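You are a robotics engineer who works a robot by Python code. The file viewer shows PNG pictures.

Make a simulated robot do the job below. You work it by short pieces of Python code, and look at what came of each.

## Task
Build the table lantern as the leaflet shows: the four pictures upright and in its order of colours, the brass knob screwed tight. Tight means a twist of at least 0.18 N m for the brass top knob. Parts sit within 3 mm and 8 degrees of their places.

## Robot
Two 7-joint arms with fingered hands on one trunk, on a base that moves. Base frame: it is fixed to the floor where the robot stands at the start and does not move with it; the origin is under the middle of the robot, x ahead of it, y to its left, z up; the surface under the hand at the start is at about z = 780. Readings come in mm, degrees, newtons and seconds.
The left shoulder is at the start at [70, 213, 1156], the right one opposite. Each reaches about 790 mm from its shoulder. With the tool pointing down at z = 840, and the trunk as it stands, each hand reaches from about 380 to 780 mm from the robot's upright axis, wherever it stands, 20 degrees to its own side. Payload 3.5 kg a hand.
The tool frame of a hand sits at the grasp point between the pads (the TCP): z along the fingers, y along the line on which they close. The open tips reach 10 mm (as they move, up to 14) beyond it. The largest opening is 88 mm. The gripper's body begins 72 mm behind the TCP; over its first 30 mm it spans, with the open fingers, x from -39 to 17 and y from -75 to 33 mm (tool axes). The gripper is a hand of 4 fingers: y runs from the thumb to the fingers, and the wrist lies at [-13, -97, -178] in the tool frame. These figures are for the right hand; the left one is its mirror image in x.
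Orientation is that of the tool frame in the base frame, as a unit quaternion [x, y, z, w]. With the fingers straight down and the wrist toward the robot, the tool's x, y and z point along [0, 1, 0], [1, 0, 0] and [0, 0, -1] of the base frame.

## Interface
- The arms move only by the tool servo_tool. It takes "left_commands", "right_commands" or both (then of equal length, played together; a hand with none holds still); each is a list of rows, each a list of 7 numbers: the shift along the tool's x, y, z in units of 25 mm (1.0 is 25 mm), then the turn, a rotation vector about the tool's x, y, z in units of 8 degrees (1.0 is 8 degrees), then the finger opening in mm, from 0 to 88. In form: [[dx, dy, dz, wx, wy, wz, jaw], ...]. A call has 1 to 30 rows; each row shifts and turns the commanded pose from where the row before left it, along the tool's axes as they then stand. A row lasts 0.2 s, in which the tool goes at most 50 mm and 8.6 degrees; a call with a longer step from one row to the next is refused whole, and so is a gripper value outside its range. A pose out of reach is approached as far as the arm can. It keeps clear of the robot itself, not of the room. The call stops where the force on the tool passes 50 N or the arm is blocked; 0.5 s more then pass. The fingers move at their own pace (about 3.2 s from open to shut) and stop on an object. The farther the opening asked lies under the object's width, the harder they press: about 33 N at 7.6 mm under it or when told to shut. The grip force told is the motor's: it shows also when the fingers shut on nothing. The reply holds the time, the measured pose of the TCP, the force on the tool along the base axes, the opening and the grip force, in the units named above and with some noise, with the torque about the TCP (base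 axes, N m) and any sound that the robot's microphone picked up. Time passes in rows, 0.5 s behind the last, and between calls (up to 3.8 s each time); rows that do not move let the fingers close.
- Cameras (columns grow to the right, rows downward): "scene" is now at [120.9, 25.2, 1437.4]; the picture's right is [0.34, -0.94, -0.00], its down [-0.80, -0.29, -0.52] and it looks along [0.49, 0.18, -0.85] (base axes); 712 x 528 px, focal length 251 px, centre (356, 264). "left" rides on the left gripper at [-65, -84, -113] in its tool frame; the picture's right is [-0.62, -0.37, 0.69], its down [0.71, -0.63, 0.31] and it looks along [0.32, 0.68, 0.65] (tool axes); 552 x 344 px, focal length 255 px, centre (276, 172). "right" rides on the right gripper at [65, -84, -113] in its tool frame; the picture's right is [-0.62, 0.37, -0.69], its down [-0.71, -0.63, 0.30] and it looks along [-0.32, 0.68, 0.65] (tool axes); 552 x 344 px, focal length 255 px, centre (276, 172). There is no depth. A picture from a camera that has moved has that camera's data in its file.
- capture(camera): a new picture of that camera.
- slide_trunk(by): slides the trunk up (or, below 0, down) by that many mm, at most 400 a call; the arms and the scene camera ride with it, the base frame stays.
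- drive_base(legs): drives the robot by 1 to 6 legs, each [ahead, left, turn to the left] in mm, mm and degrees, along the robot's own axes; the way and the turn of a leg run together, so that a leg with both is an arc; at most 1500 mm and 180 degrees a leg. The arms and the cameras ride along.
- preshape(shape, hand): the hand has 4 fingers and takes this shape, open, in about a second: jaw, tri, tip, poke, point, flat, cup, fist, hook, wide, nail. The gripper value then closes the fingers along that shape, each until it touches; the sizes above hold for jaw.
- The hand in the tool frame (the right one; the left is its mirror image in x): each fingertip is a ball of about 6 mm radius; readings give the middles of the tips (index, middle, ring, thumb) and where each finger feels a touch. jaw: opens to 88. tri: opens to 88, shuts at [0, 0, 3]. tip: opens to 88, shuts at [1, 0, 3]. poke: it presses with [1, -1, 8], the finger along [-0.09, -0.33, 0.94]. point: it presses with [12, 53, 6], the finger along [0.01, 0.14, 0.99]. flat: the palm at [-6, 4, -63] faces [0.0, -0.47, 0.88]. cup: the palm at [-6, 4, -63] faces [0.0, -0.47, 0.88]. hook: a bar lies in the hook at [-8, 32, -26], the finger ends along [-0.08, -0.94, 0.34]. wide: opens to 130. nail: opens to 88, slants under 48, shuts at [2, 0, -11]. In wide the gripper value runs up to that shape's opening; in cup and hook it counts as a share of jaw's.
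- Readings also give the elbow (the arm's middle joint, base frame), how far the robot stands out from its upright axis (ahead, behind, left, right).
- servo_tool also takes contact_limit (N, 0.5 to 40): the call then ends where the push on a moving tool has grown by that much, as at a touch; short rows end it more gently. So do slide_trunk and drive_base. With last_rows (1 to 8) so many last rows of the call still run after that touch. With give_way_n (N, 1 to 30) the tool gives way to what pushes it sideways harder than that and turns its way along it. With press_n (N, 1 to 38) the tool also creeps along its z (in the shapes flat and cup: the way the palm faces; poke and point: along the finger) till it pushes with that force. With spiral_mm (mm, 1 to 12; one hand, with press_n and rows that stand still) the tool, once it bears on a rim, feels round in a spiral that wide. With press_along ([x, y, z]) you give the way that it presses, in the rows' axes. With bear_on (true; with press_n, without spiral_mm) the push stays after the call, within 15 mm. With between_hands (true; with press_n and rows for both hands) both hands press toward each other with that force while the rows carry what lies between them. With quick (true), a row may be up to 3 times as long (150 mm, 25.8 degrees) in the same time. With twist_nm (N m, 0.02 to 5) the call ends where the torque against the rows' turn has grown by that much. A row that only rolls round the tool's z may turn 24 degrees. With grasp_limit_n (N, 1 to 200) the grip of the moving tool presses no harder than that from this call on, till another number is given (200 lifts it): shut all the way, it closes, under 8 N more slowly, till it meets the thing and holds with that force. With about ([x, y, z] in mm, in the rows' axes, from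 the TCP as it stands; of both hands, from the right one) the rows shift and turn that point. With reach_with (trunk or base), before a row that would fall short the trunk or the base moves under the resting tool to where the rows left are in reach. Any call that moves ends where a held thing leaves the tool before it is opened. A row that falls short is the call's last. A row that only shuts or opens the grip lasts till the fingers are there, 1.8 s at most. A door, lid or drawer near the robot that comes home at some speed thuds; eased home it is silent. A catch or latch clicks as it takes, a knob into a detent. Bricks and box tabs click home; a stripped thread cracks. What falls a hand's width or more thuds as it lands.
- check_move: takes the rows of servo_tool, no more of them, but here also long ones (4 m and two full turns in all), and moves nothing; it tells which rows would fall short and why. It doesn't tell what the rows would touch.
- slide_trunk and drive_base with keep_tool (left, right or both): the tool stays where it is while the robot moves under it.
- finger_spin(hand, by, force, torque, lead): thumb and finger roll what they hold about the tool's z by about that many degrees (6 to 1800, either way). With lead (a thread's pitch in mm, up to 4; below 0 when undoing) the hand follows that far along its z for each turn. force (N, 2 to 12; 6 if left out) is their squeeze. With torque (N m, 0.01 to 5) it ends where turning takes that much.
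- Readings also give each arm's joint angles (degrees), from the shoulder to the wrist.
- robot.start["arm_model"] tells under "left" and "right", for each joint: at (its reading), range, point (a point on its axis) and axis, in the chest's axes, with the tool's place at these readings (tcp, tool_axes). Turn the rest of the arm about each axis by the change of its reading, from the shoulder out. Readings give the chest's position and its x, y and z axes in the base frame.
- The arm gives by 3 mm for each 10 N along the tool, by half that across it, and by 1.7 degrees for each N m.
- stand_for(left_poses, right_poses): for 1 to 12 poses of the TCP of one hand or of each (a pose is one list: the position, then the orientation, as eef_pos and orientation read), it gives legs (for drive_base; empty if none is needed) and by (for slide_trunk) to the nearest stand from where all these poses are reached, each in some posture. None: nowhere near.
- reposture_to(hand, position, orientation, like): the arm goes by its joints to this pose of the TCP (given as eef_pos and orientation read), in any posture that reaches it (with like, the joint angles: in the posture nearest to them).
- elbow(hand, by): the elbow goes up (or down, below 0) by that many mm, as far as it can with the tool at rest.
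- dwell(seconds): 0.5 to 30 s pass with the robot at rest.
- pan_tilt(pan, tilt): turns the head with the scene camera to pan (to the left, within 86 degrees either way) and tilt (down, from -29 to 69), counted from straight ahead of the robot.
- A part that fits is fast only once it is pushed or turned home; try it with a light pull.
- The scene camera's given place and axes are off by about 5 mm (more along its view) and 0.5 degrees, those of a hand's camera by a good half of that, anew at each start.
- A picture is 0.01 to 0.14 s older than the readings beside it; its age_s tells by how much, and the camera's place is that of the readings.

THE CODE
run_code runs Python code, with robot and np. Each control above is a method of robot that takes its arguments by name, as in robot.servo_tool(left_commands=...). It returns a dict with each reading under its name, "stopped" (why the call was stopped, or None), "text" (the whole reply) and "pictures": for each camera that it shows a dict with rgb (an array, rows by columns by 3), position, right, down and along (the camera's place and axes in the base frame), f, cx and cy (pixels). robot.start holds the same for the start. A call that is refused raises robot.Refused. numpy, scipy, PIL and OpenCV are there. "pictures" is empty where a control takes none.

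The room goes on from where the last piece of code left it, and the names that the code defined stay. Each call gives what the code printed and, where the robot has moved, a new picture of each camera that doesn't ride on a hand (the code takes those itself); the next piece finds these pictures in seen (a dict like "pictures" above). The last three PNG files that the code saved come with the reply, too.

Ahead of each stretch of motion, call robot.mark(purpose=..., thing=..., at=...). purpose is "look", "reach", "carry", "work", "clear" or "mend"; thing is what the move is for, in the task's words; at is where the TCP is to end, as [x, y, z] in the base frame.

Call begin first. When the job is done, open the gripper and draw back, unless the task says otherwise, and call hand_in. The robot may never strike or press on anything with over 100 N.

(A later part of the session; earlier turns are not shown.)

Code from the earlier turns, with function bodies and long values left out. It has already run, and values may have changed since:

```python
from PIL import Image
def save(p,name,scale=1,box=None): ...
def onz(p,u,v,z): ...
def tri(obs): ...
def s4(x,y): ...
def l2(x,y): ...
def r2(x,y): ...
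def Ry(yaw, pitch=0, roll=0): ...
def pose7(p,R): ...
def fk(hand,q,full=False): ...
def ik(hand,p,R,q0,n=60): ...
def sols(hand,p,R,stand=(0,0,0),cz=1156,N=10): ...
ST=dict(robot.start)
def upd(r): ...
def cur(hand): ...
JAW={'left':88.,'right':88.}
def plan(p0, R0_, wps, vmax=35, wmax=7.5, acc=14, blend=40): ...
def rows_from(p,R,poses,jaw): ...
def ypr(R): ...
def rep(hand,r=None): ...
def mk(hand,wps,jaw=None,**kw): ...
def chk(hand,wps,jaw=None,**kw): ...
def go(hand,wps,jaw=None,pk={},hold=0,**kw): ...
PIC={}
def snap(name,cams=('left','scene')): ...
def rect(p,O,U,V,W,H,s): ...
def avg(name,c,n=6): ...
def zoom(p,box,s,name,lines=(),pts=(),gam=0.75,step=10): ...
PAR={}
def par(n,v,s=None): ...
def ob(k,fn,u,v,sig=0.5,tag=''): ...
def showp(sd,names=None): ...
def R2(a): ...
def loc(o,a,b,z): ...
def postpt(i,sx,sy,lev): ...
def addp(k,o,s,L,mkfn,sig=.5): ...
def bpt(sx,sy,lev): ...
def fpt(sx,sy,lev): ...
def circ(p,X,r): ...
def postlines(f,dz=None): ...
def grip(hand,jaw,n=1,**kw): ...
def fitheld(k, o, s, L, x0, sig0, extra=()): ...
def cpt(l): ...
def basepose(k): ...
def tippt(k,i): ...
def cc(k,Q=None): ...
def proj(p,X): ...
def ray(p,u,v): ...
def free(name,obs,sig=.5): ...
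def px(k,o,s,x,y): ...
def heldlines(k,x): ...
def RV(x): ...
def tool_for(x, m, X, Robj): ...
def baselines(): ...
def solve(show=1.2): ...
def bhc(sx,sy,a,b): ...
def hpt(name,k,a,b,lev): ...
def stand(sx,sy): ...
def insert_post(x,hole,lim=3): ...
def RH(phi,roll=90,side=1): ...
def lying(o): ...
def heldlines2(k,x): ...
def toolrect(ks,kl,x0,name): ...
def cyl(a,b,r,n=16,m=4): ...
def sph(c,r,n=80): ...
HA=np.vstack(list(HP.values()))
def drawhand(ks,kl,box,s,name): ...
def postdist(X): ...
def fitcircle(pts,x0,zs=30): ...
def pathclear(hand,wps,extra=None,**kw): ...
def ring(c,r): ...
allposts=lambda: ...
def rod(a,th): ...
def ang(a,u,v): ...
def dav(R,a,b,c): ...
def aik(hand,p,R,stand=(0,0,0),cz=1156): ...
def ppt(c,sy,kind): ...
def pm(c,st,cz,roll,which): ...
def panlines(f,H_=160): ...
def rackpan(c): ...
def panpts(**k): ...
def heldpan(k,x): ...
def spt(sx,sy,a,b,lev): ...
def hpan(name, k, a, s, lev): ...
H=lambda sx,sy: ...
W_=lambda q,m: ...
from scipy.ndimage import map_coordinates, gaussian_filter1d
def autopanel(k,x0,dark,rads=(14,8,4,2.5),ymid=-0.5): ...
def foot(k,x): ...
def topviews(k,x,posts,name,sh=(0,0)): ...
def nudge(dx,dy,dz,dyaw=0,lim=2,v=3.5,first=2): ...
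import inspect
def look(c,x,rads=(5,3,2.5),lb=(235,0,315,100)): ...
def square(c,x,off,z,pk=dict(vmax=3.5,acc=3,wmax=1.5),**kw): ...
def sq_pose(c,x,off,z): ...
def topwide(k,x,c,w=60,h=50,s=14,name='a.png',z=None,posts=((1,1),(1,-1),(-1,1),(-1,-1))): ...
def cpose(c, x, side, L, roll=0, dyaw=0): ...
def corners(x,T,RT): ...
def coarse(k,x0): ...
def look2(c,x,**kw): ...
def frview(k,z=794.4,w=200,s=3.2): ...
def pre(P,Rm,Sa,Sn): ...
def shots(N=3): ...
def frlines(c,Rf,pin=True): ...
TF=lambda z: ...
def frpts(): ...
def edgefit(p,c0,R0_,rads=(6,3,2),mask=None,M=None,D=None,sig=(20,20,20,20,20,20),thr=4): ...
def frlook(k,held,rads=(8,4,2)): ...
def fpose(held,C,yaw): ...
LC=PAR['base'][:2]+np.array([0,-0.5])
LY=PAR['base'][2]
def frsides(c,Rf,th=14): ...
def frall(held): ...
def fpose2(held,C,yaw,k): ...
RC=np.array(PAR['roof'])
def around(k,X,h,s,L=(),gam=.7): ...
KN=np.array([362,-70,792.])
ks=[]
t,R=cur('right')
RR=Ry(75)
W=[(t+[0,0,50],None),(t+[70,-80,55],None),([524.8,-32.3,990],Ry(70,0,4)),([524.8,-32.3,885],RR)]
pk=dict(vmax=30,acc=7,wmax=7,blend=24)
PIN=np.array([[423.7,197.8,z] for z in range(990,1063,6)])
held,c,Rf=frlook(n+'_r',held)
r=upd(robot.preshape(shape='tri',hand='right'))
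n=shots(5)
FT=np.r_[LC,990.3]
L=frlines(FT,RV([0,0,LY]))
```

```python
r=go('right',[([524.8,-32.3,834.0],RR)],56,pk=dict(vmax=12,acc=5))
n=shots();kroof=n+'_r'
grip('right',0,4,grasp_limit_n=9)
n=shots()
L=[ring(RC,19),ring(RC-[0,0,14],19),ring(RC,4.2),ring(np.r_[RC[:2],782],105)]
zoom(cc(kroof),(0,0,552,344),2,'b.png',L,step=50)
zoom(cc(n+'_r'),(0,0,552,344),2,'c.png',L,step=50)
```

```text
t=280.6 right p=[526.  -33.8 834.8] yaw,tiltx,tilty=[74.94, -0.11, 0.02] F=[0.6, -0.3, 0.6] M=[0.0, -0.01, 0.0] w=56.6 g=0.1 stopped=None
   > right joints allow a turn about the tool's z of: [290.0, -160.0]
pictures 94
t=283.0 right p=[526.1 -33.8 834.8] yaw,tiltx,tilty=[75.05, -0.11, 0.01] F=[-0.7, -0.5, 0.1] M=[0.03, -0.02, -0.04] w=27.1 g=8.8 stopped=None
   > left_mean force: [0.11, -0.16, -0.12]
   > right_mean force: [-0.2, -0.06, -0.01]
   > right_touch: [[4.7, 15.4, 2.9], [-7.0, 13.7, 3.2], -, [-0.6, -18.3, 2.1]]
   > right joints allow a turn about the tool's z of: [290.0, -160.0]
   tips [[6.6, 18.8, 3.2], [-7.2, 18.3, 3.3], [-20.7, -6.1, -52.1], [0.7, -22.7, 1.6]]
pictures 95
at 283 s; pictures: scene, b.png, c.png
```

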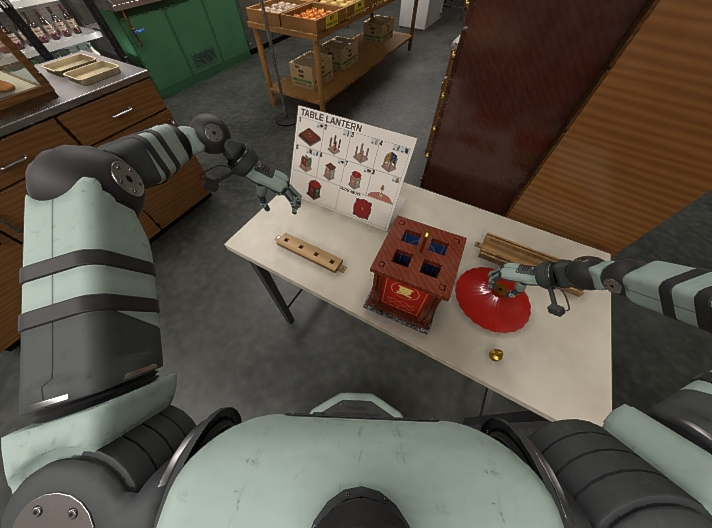

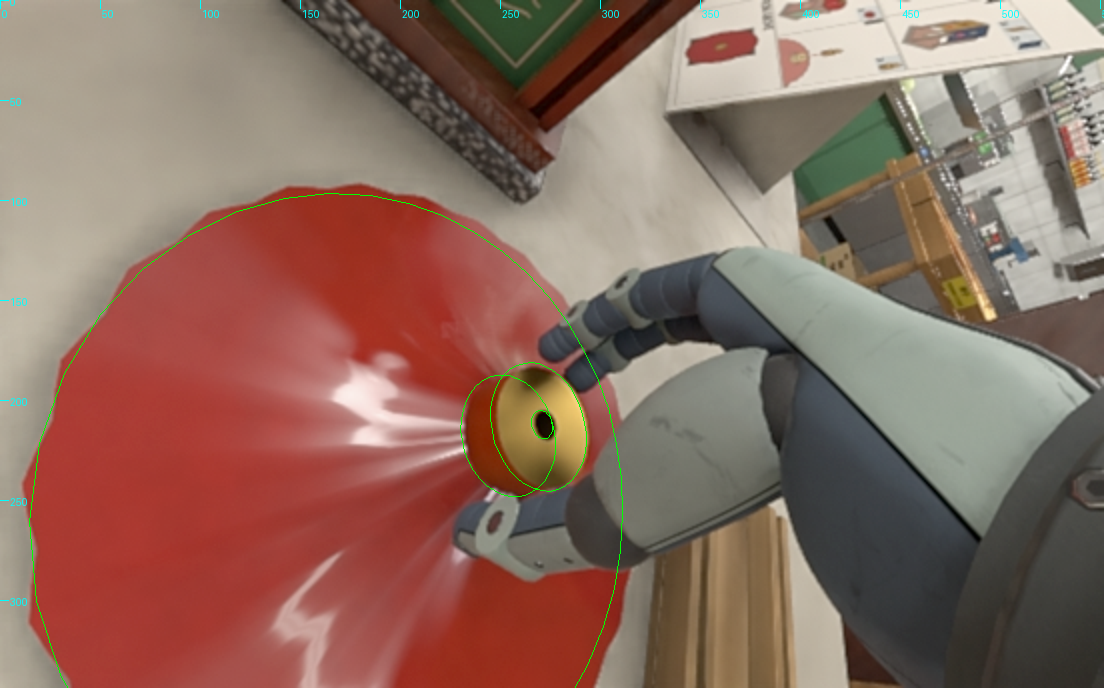

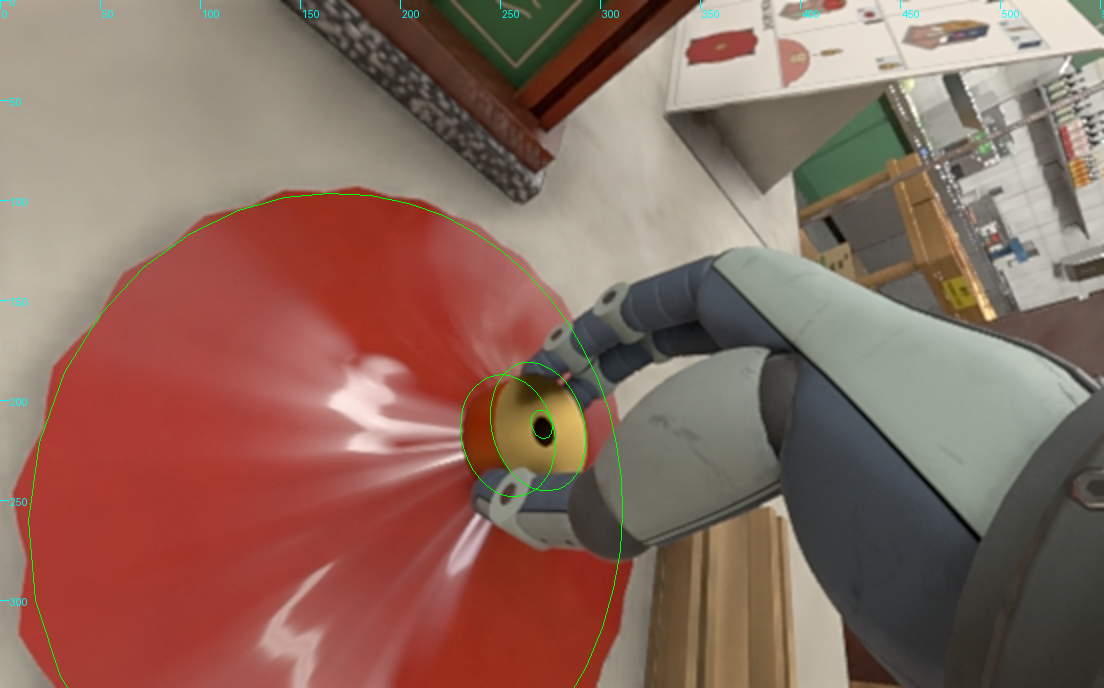

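```python
p=cc(kroof);c0=onz(p,272.3,212.0,837.7);print(c0)
G=p['rgb'].astype(float);red=G[...,1]
A=np.radians(np.arange(0,360,2.5));rim=[]
for a in A:
    rr=np.arange(98,118,.1);X=np.c_[c0[0]+rr*np.cos(a),c0[1]+rr*np.sin(a),np.full(len(rr),783.)];uv=proj(p,X)
    if (uv<2).any() or (uv[:,1]>341).any() or (uv[100,0]>283): rim.append(np.nan);continue
    g=gaussian_filter1d(map_coordinates(red,[uv[:,1]-.5,uv[:,0]-.5],order=1),5,order=1);rim.append(rr[g.argmax()])
rim=np.array(rim);print(np.round(rim[~np.isnan(rim)],1))
ok=~np.isnan(rim);RM=[np.c_[rim*np.cos(A),rim*np.sin(A),np.full(len(A),783-837.7)][ok]];RDv=[np.c_[-np.sin(A),np.cos(A),0*A][ok]]
for rad,m in ((4.5,40),):
    B=np.linspace(0,2*np.pi,m,endpoint=False);RM.append(np.c_[rad*np.cos(B),rad*np.sin(B),0*B]);RDv.append(np.c_[-np.sin(B),np.cos(B),0*B])
RM=np.vstack(RM);RDv=np.vstack(RDv)
def rooflook(k,h,rads=(8,4,2)):
    p=cc(k);t,R=p['tcp'];c,Rf=edgefit(p,t+R@h[0],R@h[1],rads,None,RM,RDv,sig=(1.5,1.5,.7,8,8,4),thr=3)
    h=(R.T@(c-t),R.T@Rf);print('  in hand',np.round(h[0],2).tolist())
    zoom(p,(0,0,552,344),2,'c.png',[c+RM[:-40]@Rf.T,c+RM[-40:]@Rf.T,c+np.array(ring([0,0,0],18))@Rf.T]+frlines(FT,RV([0,0,LY]))[:1],step=50);return h,c,Rf
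t,R=p['tcp'];hr0=(R.T@(c0-t),R.T)
hr,c,Rf=rooflook(kroof,hr0);hr1,c,Rf=rooflook(n+'_r',hr)
robot.mark(purpose='carry',thing='roof',at=[424,197,1045])
t,R=cur('right')
r=go('right',[(t+[0,0,25],None)],pk=dict(vmax=8,acc=3.5));print(ST['right_fingertips'])
n=shots();hr,c,Rf=rooflook(n+'_r',hr1,(12,8,4,2))
```

```text
[525.5 -31.9 837.7]
[111.6 111.9 111.2 110.1 109.3 110.3 111.2 111.1 110.5 109.3 109.  109.7 110.4 110.6 109.7 108.5 108.4 109.  109.4 109.5 108.8 107.6 107.3 108.2
 109.  108.9 108.  106.9 106.7 107.6 108.2 108.4 107.5 106.5 106.1 106.9 107.6 108.  107.1 106.2 105.6 106.4 107.2 107.8 106.9 105.9 105.2 105.9
 106.7]
fit [525.8 -32.2 837.8] rot [0.02, 0.23, 0.02] n 89 med 0.1
  in hand [0.61, 1.51, -3.02]
fit [525.5 -34.6 838.3] rot [-0.08, 0.14, 0.41] n 89 med 0.2
  in hand [0.39, -0.95, -3.5]
t=284.8 right p=[525.6 -33.8 858.2] yaw,tiltx,tilty=[74.94, -0.11, 0.02] F=[-0.7, 0.3, -2.1] M=[-0.03, 0.03, -0.01] w=26.9 g=9.4 stopped=None
   > right_touch: [[4.6, 15.5, 3.3], [-7.1, 14.1, 3.2], -, [-0.3, -18.1, 2.5]]
   > right joints allow a turn about the tool's z of: [290.0, -160.0]
[[6.6, 18.8, 3.2], [-7.2, 18.3, 3.3], [-21.2, -4.0, -55.3], [0.2, -22.1, 1.3]]
pictures 96
fit [524.8 -34.5 861.7] rot [-0.89, -0.65, 0.37] n 89 med 0.21
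  in hand [0.57, -0.86, -3.51]
at 285 s; pictures: scene, c.png
```

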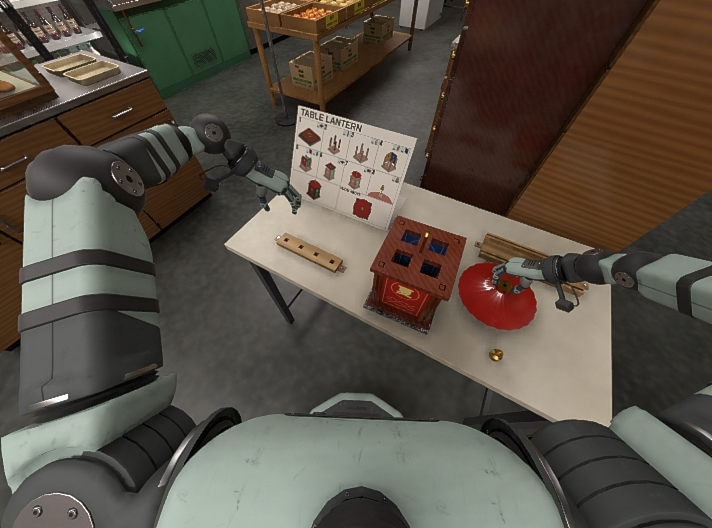

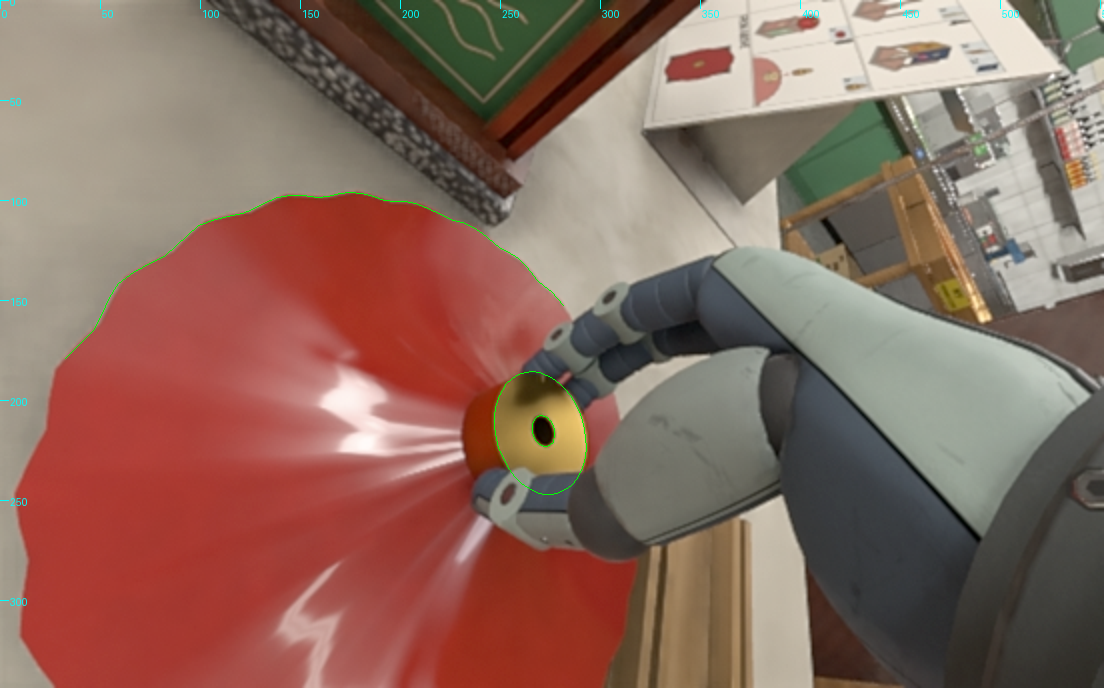

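```python
PC=np.array([423.8,197.5])
W=[fpose(hr,[522,-30,1145],0.4),fpose(hr,np.r_[PC,1142],0.4),fpose(hr,np.r_[PC,1112],0.4)]
pk=dict(vmax=30,acc=5,wmax=5,blend=75)
for p_,R_ in plan(*cur('right'),W,**pk):
    d=np.linalg.norm(p_[:2]-PC);q=np.abs((p_[:2]-PC)@R2(LY))-87.2
    print(np.round(p_),'rim z',round(p_[2]+3.5-58),'to pin',round(d-108),'to frame',round(np.linalg.norm(np.maximum(q,0))-108))
chk('right',W+[fpose(hr,np.r_[PC,1044],0.4)],0,vmax=40)
```

```text
[526. -34. 862.] rim z 807 to pin 145 to frame 40
[525. -34. 870.] rim z 815 to pin 144 to frame 39
[525. -33. 883.] rim z 828 to pin 144 to frame 39
[525. -33. 901.] rim z 846 to pin 144 to frame 39
[525. -33. 923.] rim z 869 to pin 143 to frame 39
[525. -32. 951.] rim z 896 to pin 143 to frame 38
[524. -32. 980.] rim z 925 to pin 142 to frame 38
[ 524.  -31. 1009.] rim z 954 to pin 142 to frame 37
[ 524.  -31. 1038.] rim z 983 to pin 141 to frame 37
[ 523.  -30. 1066.] rim z 1012 to pin 141 to frame 36
[ 522.  -28. 1093.] rim z 1038 to pin 138 to frame 33
[ 519.  -20. 1113.] rim z 1059 to pin 129 to frame 25
[ 513.   -6. 1128.] rim z 1073 to pin 115 to frame 12
[ 505.   12. 1137.] rim z 1083 to pin 95 to frame -7
[ 495.   35. 1141.] rim z 1086 to pin 70 to frame -30
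[ 484.   61. 1140.] rim z 1086 to pin 41 to frame -57
[ 472.   88. 1140.] rim z 1085 to pin 12 to frame -84
[ 461.  114. 1140.] rim z 1085 to pin -17 to frame -108
[ 449.  141. 1139.] rim z 1085 to pin -46 to frame -108
[ 438.  166. 1139.] rim z 1084 to pin -73 to frame -108
[ 429.  187. 1139.] rim z 1084 to pin -96 to frame -108
[ 425.  197. 1132.] rim z 1077 to pin -107 to frame -108
[ 425.  198. 1120.] rim z 1066 to pin -107 to frame -108
[ 425.  198. 1112.] rim z 1057 to pin -107 to frame -108
[ 425.  198. 1108.] rim z 1054 to pin -107 to frame -108
19 every row is in reach
right fingertips at the last pose, as now bent (base frame): [[422.0, 220.0, 1040.0], [435.0, 216.0, 1040.0], [444.0, 190.0, 1097.0], [418.0, 179.0, 1040.0]]
at 285 s; pictures: scene
```

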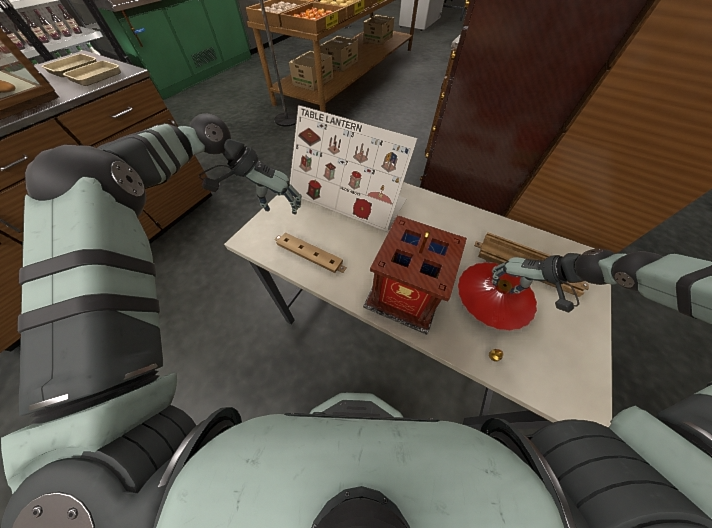

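```python
W=[fpose(hr,[522,-30,1145],0.4),fpose(hr,np.r_[PC,1140],0.4),fpose(hr,np.r_[PC,1125],0.4)]
r=go('right',W,pk=pk);print(ST['right_fingertips'])
def roofall(hr):
    n=shots(4);hr,c,Rf=rooflook(n+'_r',hr,(10,6,3,2))
    L=[c+np.array(ring([0,0,0],q))@Rf.T for q in (4.5,18)]+[c+np.array(ring([0,0,-51],106))@Rf.T]+frlines(np.r_[PC,990.3],RV([0,0,LY]))[::9]
    Image.fromarray(np.hstack([np.array(zoom(cc(n+'_s'),(355,175,495,315),6,None,l,gam=.7)) for l in (L,[])])).save('a.png')
    zoom(cc(n+'_l'),(120,0,290,100),7,'b.png',L,gam=.7)
    return hr,c,Rf,n
hr,c,Rf,n=roofall(hr)
```

```text
t=290.1 right p=[ 424.1  199.1 1125.1] yaw,tiltx,tilty=[74.82, -1.06, 0.72] F=[0.2, -0.8, -1.6] M=[-0.01, 0.01, -0.01] w=26.4 g=8.8 stopped=None
   > right_touch: [[5.1, 15.2, 3.0], [-6.6, 13.8, 2.7], -, [-1.5, -18.8, 2.6]]
   > right joints allow a turn about the tool's z of: [130.0, -180.0]
[[7.3, 17.3, 2.6], [-7.2, 18.3, 3.3], [-21.2, -4.0, -55.3], [-0.1, -23.1, 2.6]]
pictures 97
fit [ 423.4  198.1 1128.4] rot [-0.2, -0.78, 0.3] n 89 med 0.16
  in hand [0.46, -1.12, -3.25]
at 290 s; pictures: scene, c.png, a.png, b.png
```

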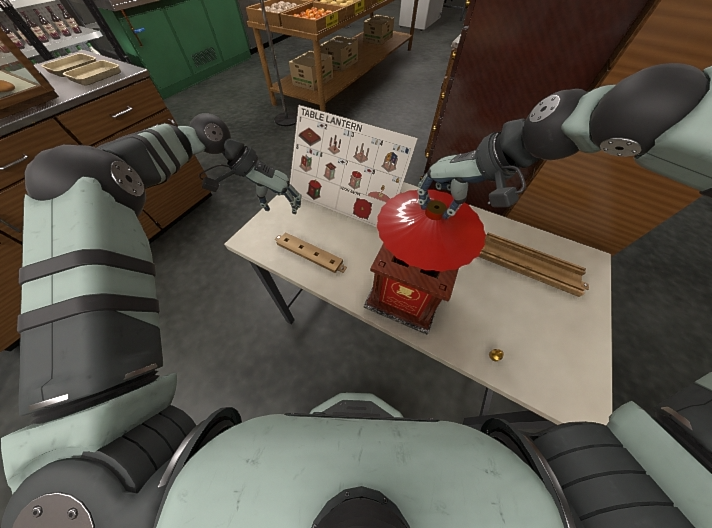

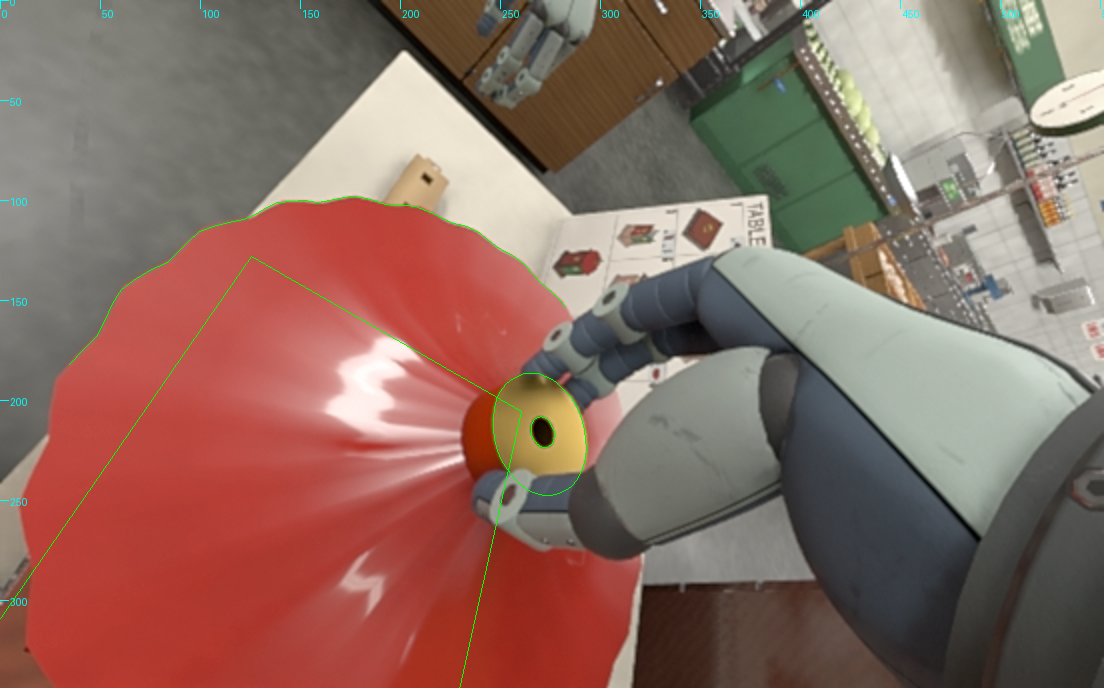

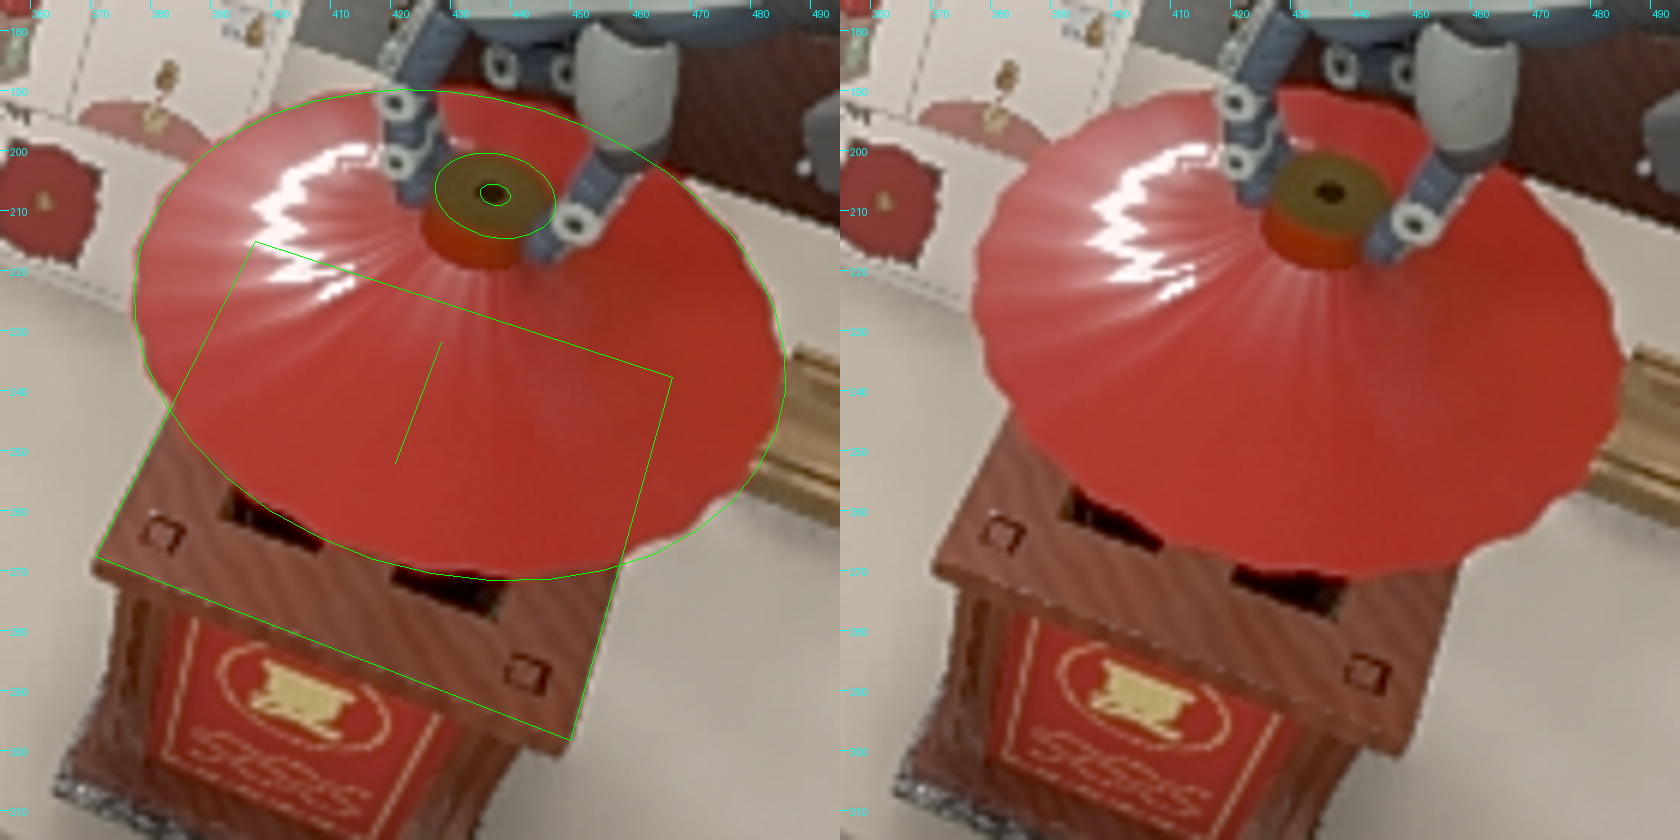

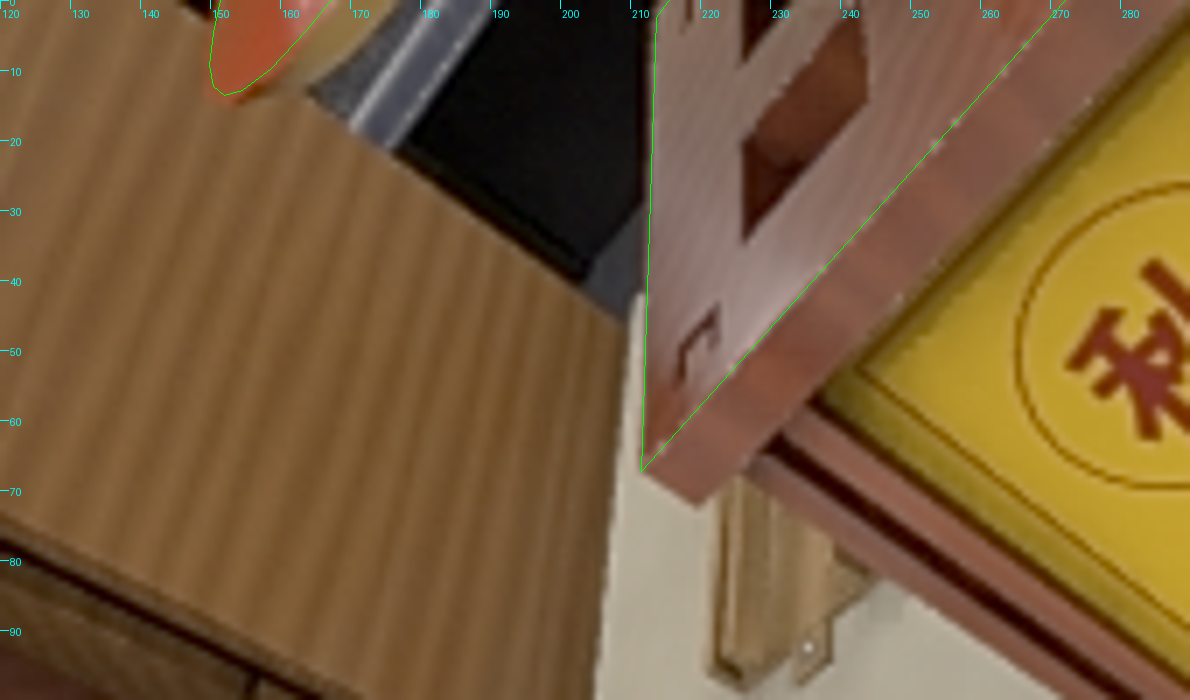

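```python
W=[fpose2(hr,np.r_[PC+[-0.2,-0.5],1115],0.3,n+'_r'),fpose2(hr,np.r_[PC+[-0.2,-0.5],1043],0.3,n+'_r')]
r=go('right',W,pk=dict(vmax=5,acc=4,blend=3),contact_limit=2);print(ST['right_fingertips'])
hr,c,Rf,n=roofall(hr)
```

```text
t=294.1 right p=[ 424.4  200.  1045. ] yaw,tiltx,tilty=[74.93, -1.84, 0.94] F=[0.0, -0.2, -0.5] M=[-0.01, -0.01, -0.04] w=27.6 g=8.8 stopped=stopped in row 18 (right hand): the force on the tool changed by as much as was asked; the commanded pose now lies on the row's line, as far along as the tool got
   > right_touch: [[6.1, 14.4, 2.8], [-7.8, 13.5, 3.4], -, [-1.1, -18.7, 2.2]]
   > right joints allow a turn about the tool's z of: [150.0, -160.0]
   > stopped in row 18 (right hand): the force on the tool changed by as much as was asked; the commanded pose now lies on the row's line, as far along as the tool got
[[7.9, 18.2, 2.0], [-8.2, 17.8, 2.9], [-21.2, -4.0, -55.3], [0.3, -22.4, 1.9]]
pictures 98
fit [ 424.   198.4 1049.6] rot [-0.14, 0.63, 0.4] n 77 med 0.43
  in hand [0.16, -1.66, -4.57]
at 294 s; pictures: scene, c.png, a.png, b.png
```

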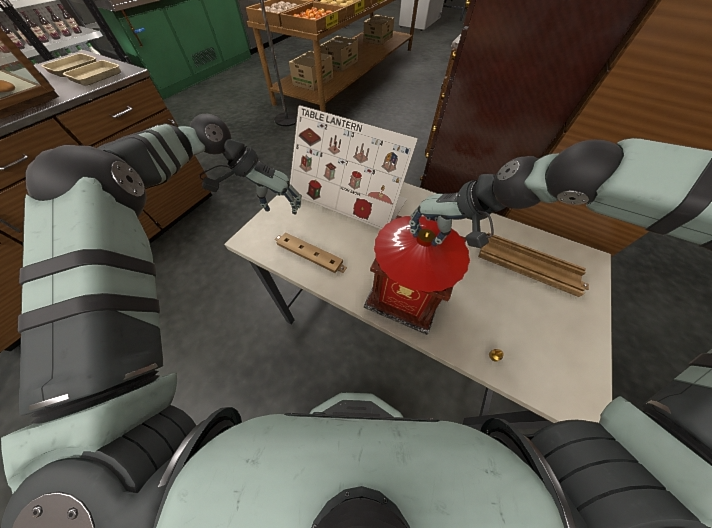

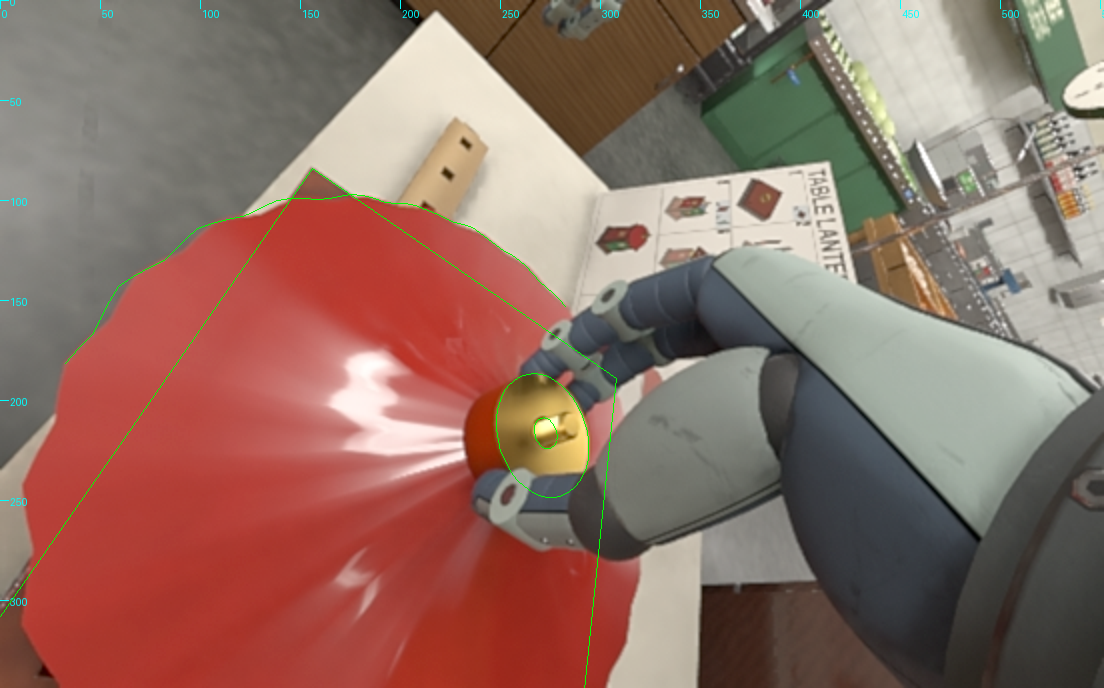

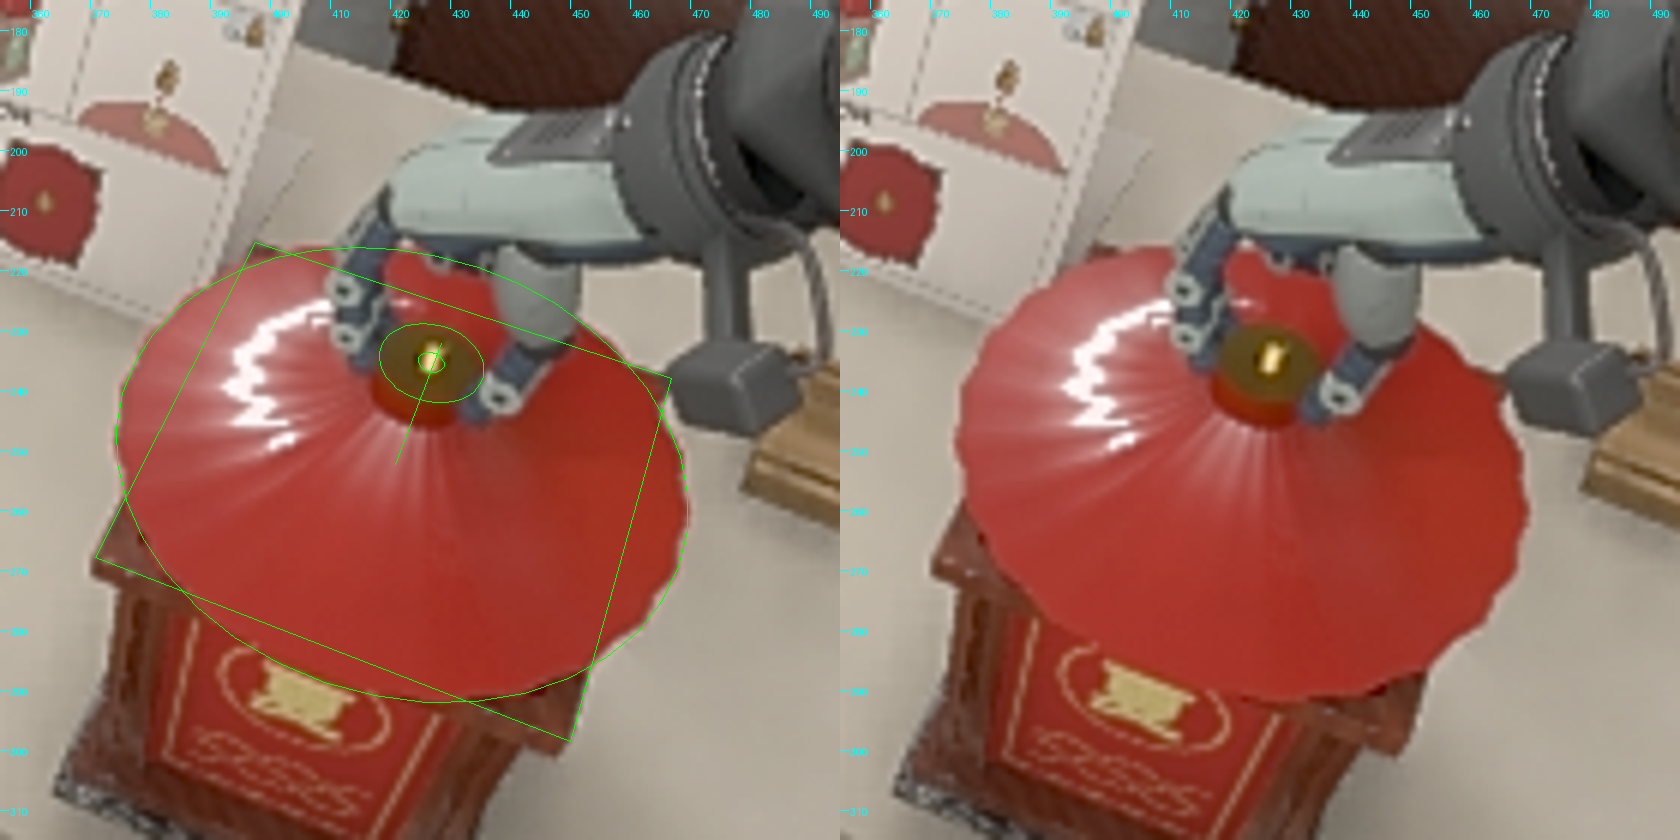

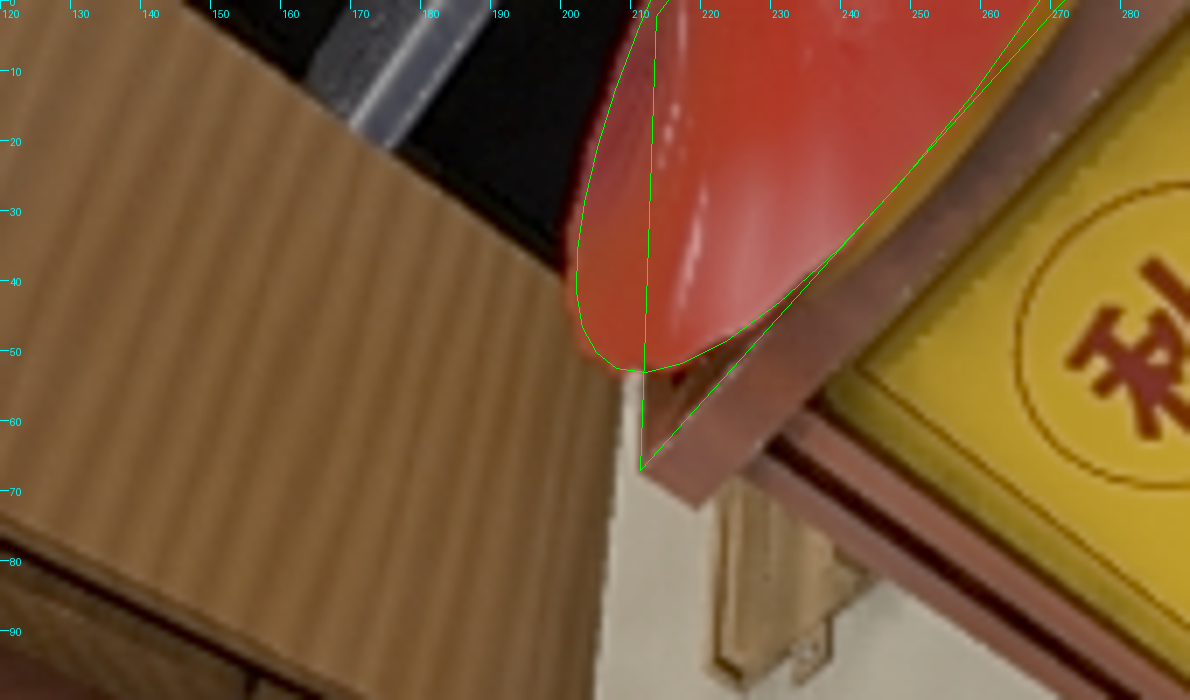

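```python
ims=[around(k,KN+[0,0,6],20,12) for k in ('10_l','14_l','18_l','19_l','21_l','22_l')]
Image.fromarray(np.vstack([np.hstack(ims[:3]),np.hstack(ims[3:])])).save('a.png')
print([np.round(cc(k)['position']) for k in ('10_l','14_l','18_l','19_l','21_l','22_l')])
zoom(cc('98_r'),(225,180,305,255),12,'b.png',[ring([423.8,198.2,1060.5],3.2)])
```

```text
10_l (362, 61, 402, 101) 12
14_l (367, 71, 407, 111) 12
18_l (292, 141, 332, 181) 12
19_l (281, 135, 321, 175) 12
21_l (267, 90, 307, 130) 12
22_l (260, 85, 300, 125) 12
[array([ 431.,  221., 1110.]), array([ 430.,  217., 1127.]), array([ 304.,  217., 1106.]), array([ 305.,  218., 1081.]), array([ 290.,  347., 1109.]), array([ 291.,  348., 1078.])]
at 294 s; pictures: a.png, b.png
```

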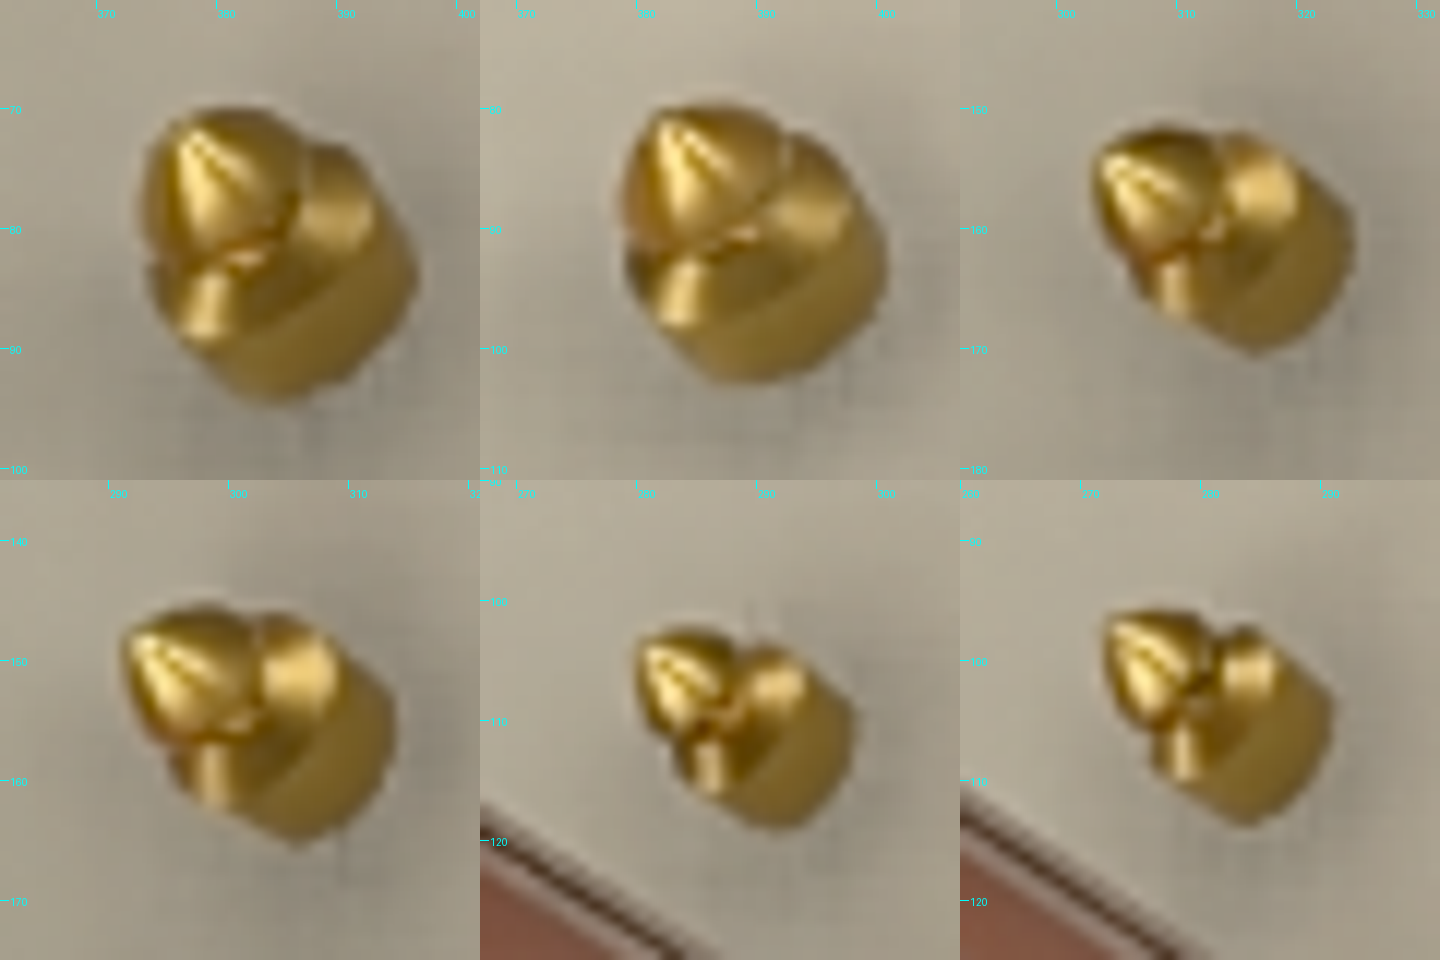

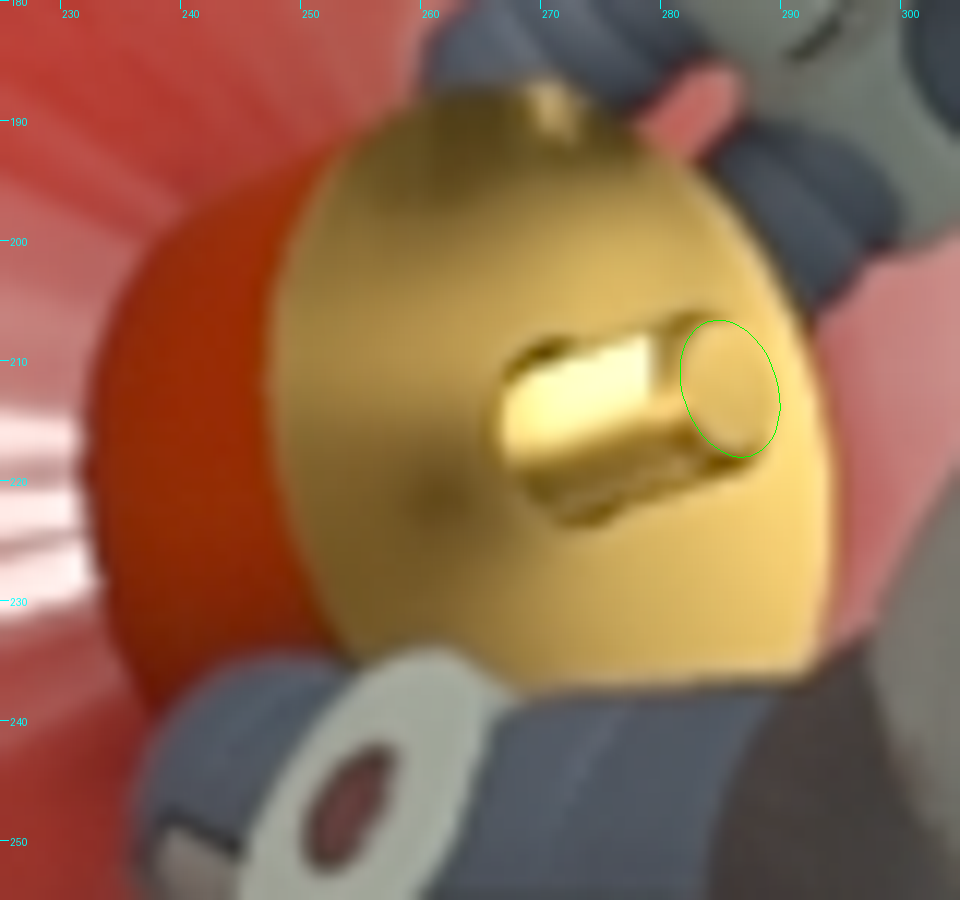

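```python
O=[(cc('10_l'),362+186/12,61+125/12),(cc('14_l'),367+186/12,71+118/12),(cc('18_l'),292+142/12,141+157/12),(cc('19_l'),281+131/12,135+155/12),(cc('21_l'),267+163/12,90+163/12),(cc('22_l'),260+148/12,85+137/12)]
tip,e=tri(O);print(tip,e)
KC=np.r_[tip[:2],779.5]
KP=[(16,0),(16,17),(8,25),(12,34),(8,44),(0.1,tip[2]-779.5)]
def knl(c,Rk=np.eye(3),KP_=None): return [c+np.array(ring([0,0,z],r_))@Rk.T for r_,z in (KP_ or KP)]
ims=[around(k,KN+[0,0,6],20,12,knl(KC)) for k in ('10_l','18_l','22_l','81_s','83_s','90_s')]
Image.fromarray(np.vstack([np.hstack(ims[:3]),np.hstack(ims[3:])])).save('a.png')
```

```text
[359.4 -69.1 822.3] [1.3, 0.4, 0.6, 1.1, 0.6, 1.3]
10_l (362, 61, 402, 101) 12
18_l (292, 141, 332, 181) 12
22_l (260, 85, 300, 125) 12
81_s (430, 328, 470, 368) 12
83_s (470, 373, 510, 413) 12
90_s (477, 333, 517, 373) 12
at 294 s; pictures: a.png
```

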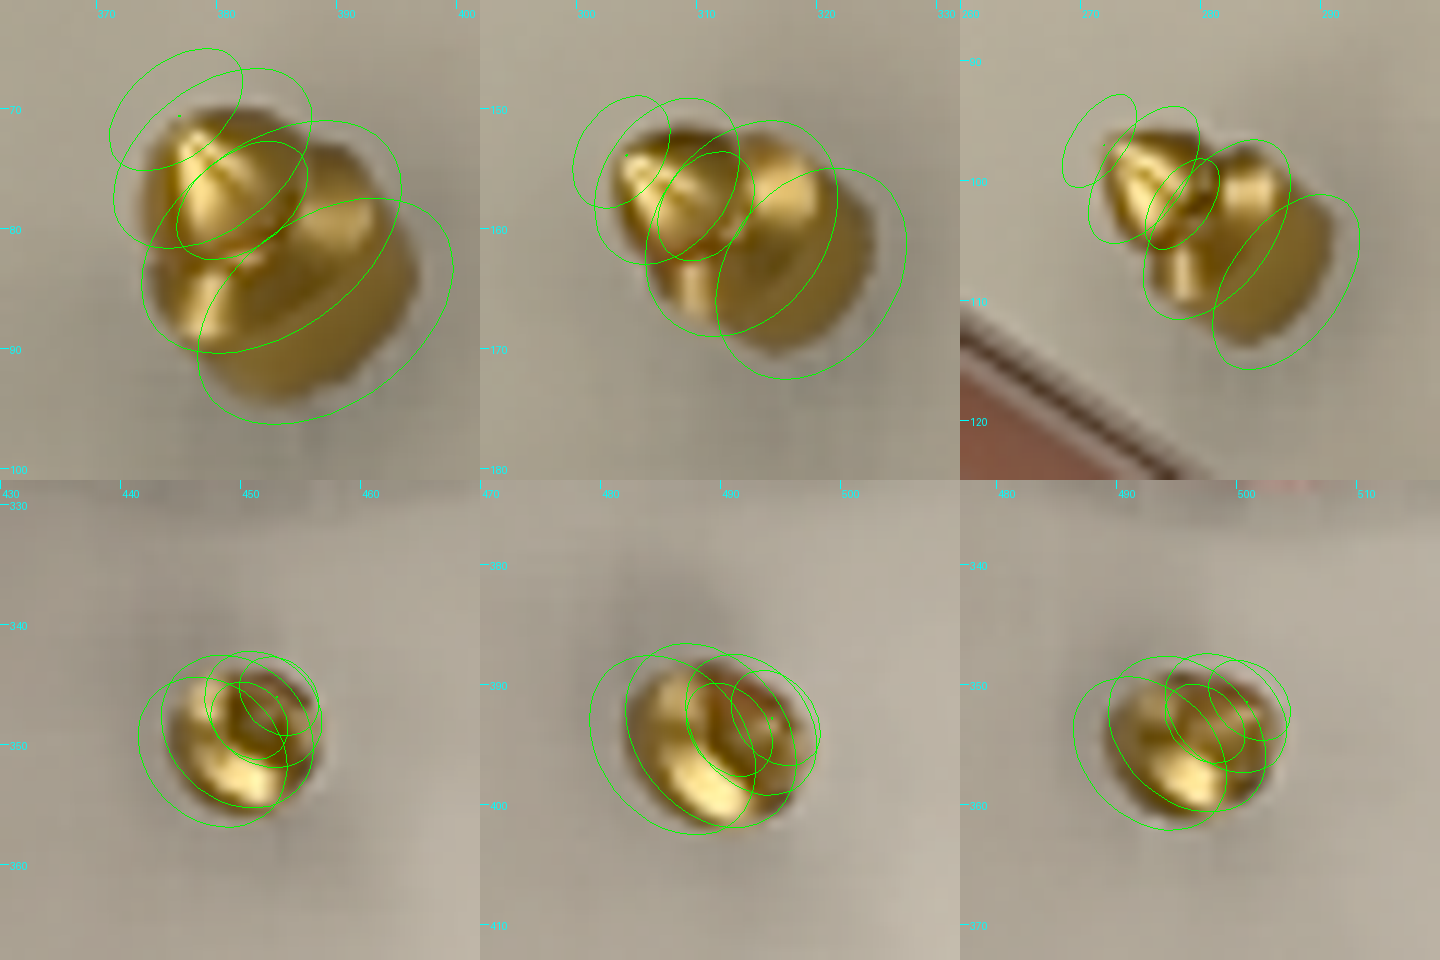

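```python
Sn=tuple(ST['robot x, y, heading'])
print([(y_,round(aik('right',[360,-71,792],Ry(y_),Sn)[0]),round(aik('right',[424,198,1070],Ry(y_),Sn)[0])) for y_ in (-30,0,15,45,75,100,120,150,180,195)])
t,R=cur('right');RK=Ry(105)
W=[(t+[0,0,45],None),([385,-20,1085],Ry(95)),([360.5,-71.5,960],RK),([360.5,-71.5,850],RK)]
pk=dict(vmax=34,acc=8,wmax=7,blend=60)
chk('right',W+[([360.5,-71.5,792],RK)],56,**pk)
for p_,R_ in plan(t,R,W,**pk):
    X=p_+(HA*[-1,1,1])@R_.T;rr=np.linalg.norm(X[:,:2]-PC,axis=1);top=np.where(rr<20,1062,1036-(rr-18)*0.41)
    print(np.round(p_),round(np.min(np.where(rr<125,X[:,2]-top,np.hypot(rr-125,np.maximum(X[:,2]-1000,0))))),end='; ')
```

```text
[(-30, 4, 16), (0, 4, 19), (15, 6, 20), (45, 14, 21), (75, 24, 29), (100, 32, 39), (120, 37, 39), (150, 37, 37), (180, 21, 20), (195, 27, 14)]
21 every row is in reach
right fingertips at the last pose, as now bent (base frame): [[350.0, -56.0, 788.0], [365.0, -52.0, 788.0], [383.0, -70.0, 846.0], [368.0, -94.0, 789.0]]
[ 424.  200. 1050.] 22; [ 424.  200. 1063.] 35; [ 424.  197. 1081.] 53; [ 421.  179. 1090.] 57; [ 415.  148. 1089.] 27; [ 409.  116. 1088.] 63; [ 404.   85. 1087.] 74; [ 398.   53. 1087.] 86; [ 392.   23. 1085.] 86; [ 387.   -3. 1076.] 85; [ 381.  -24. 1060.] 84; [ 375.  -40. 1036.] 83; [ 370.  -52. 1007.] 88; [365. -62. 978.] 96; [362. -68. 947.] 102; [361. -71. 916.] 104; [360. -72. 888.] 105; [360. -72. 868.] 105; [360. -72. 855.] 105; [360. -72. 850.] 105;
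at 294 s; pictures: scene
```

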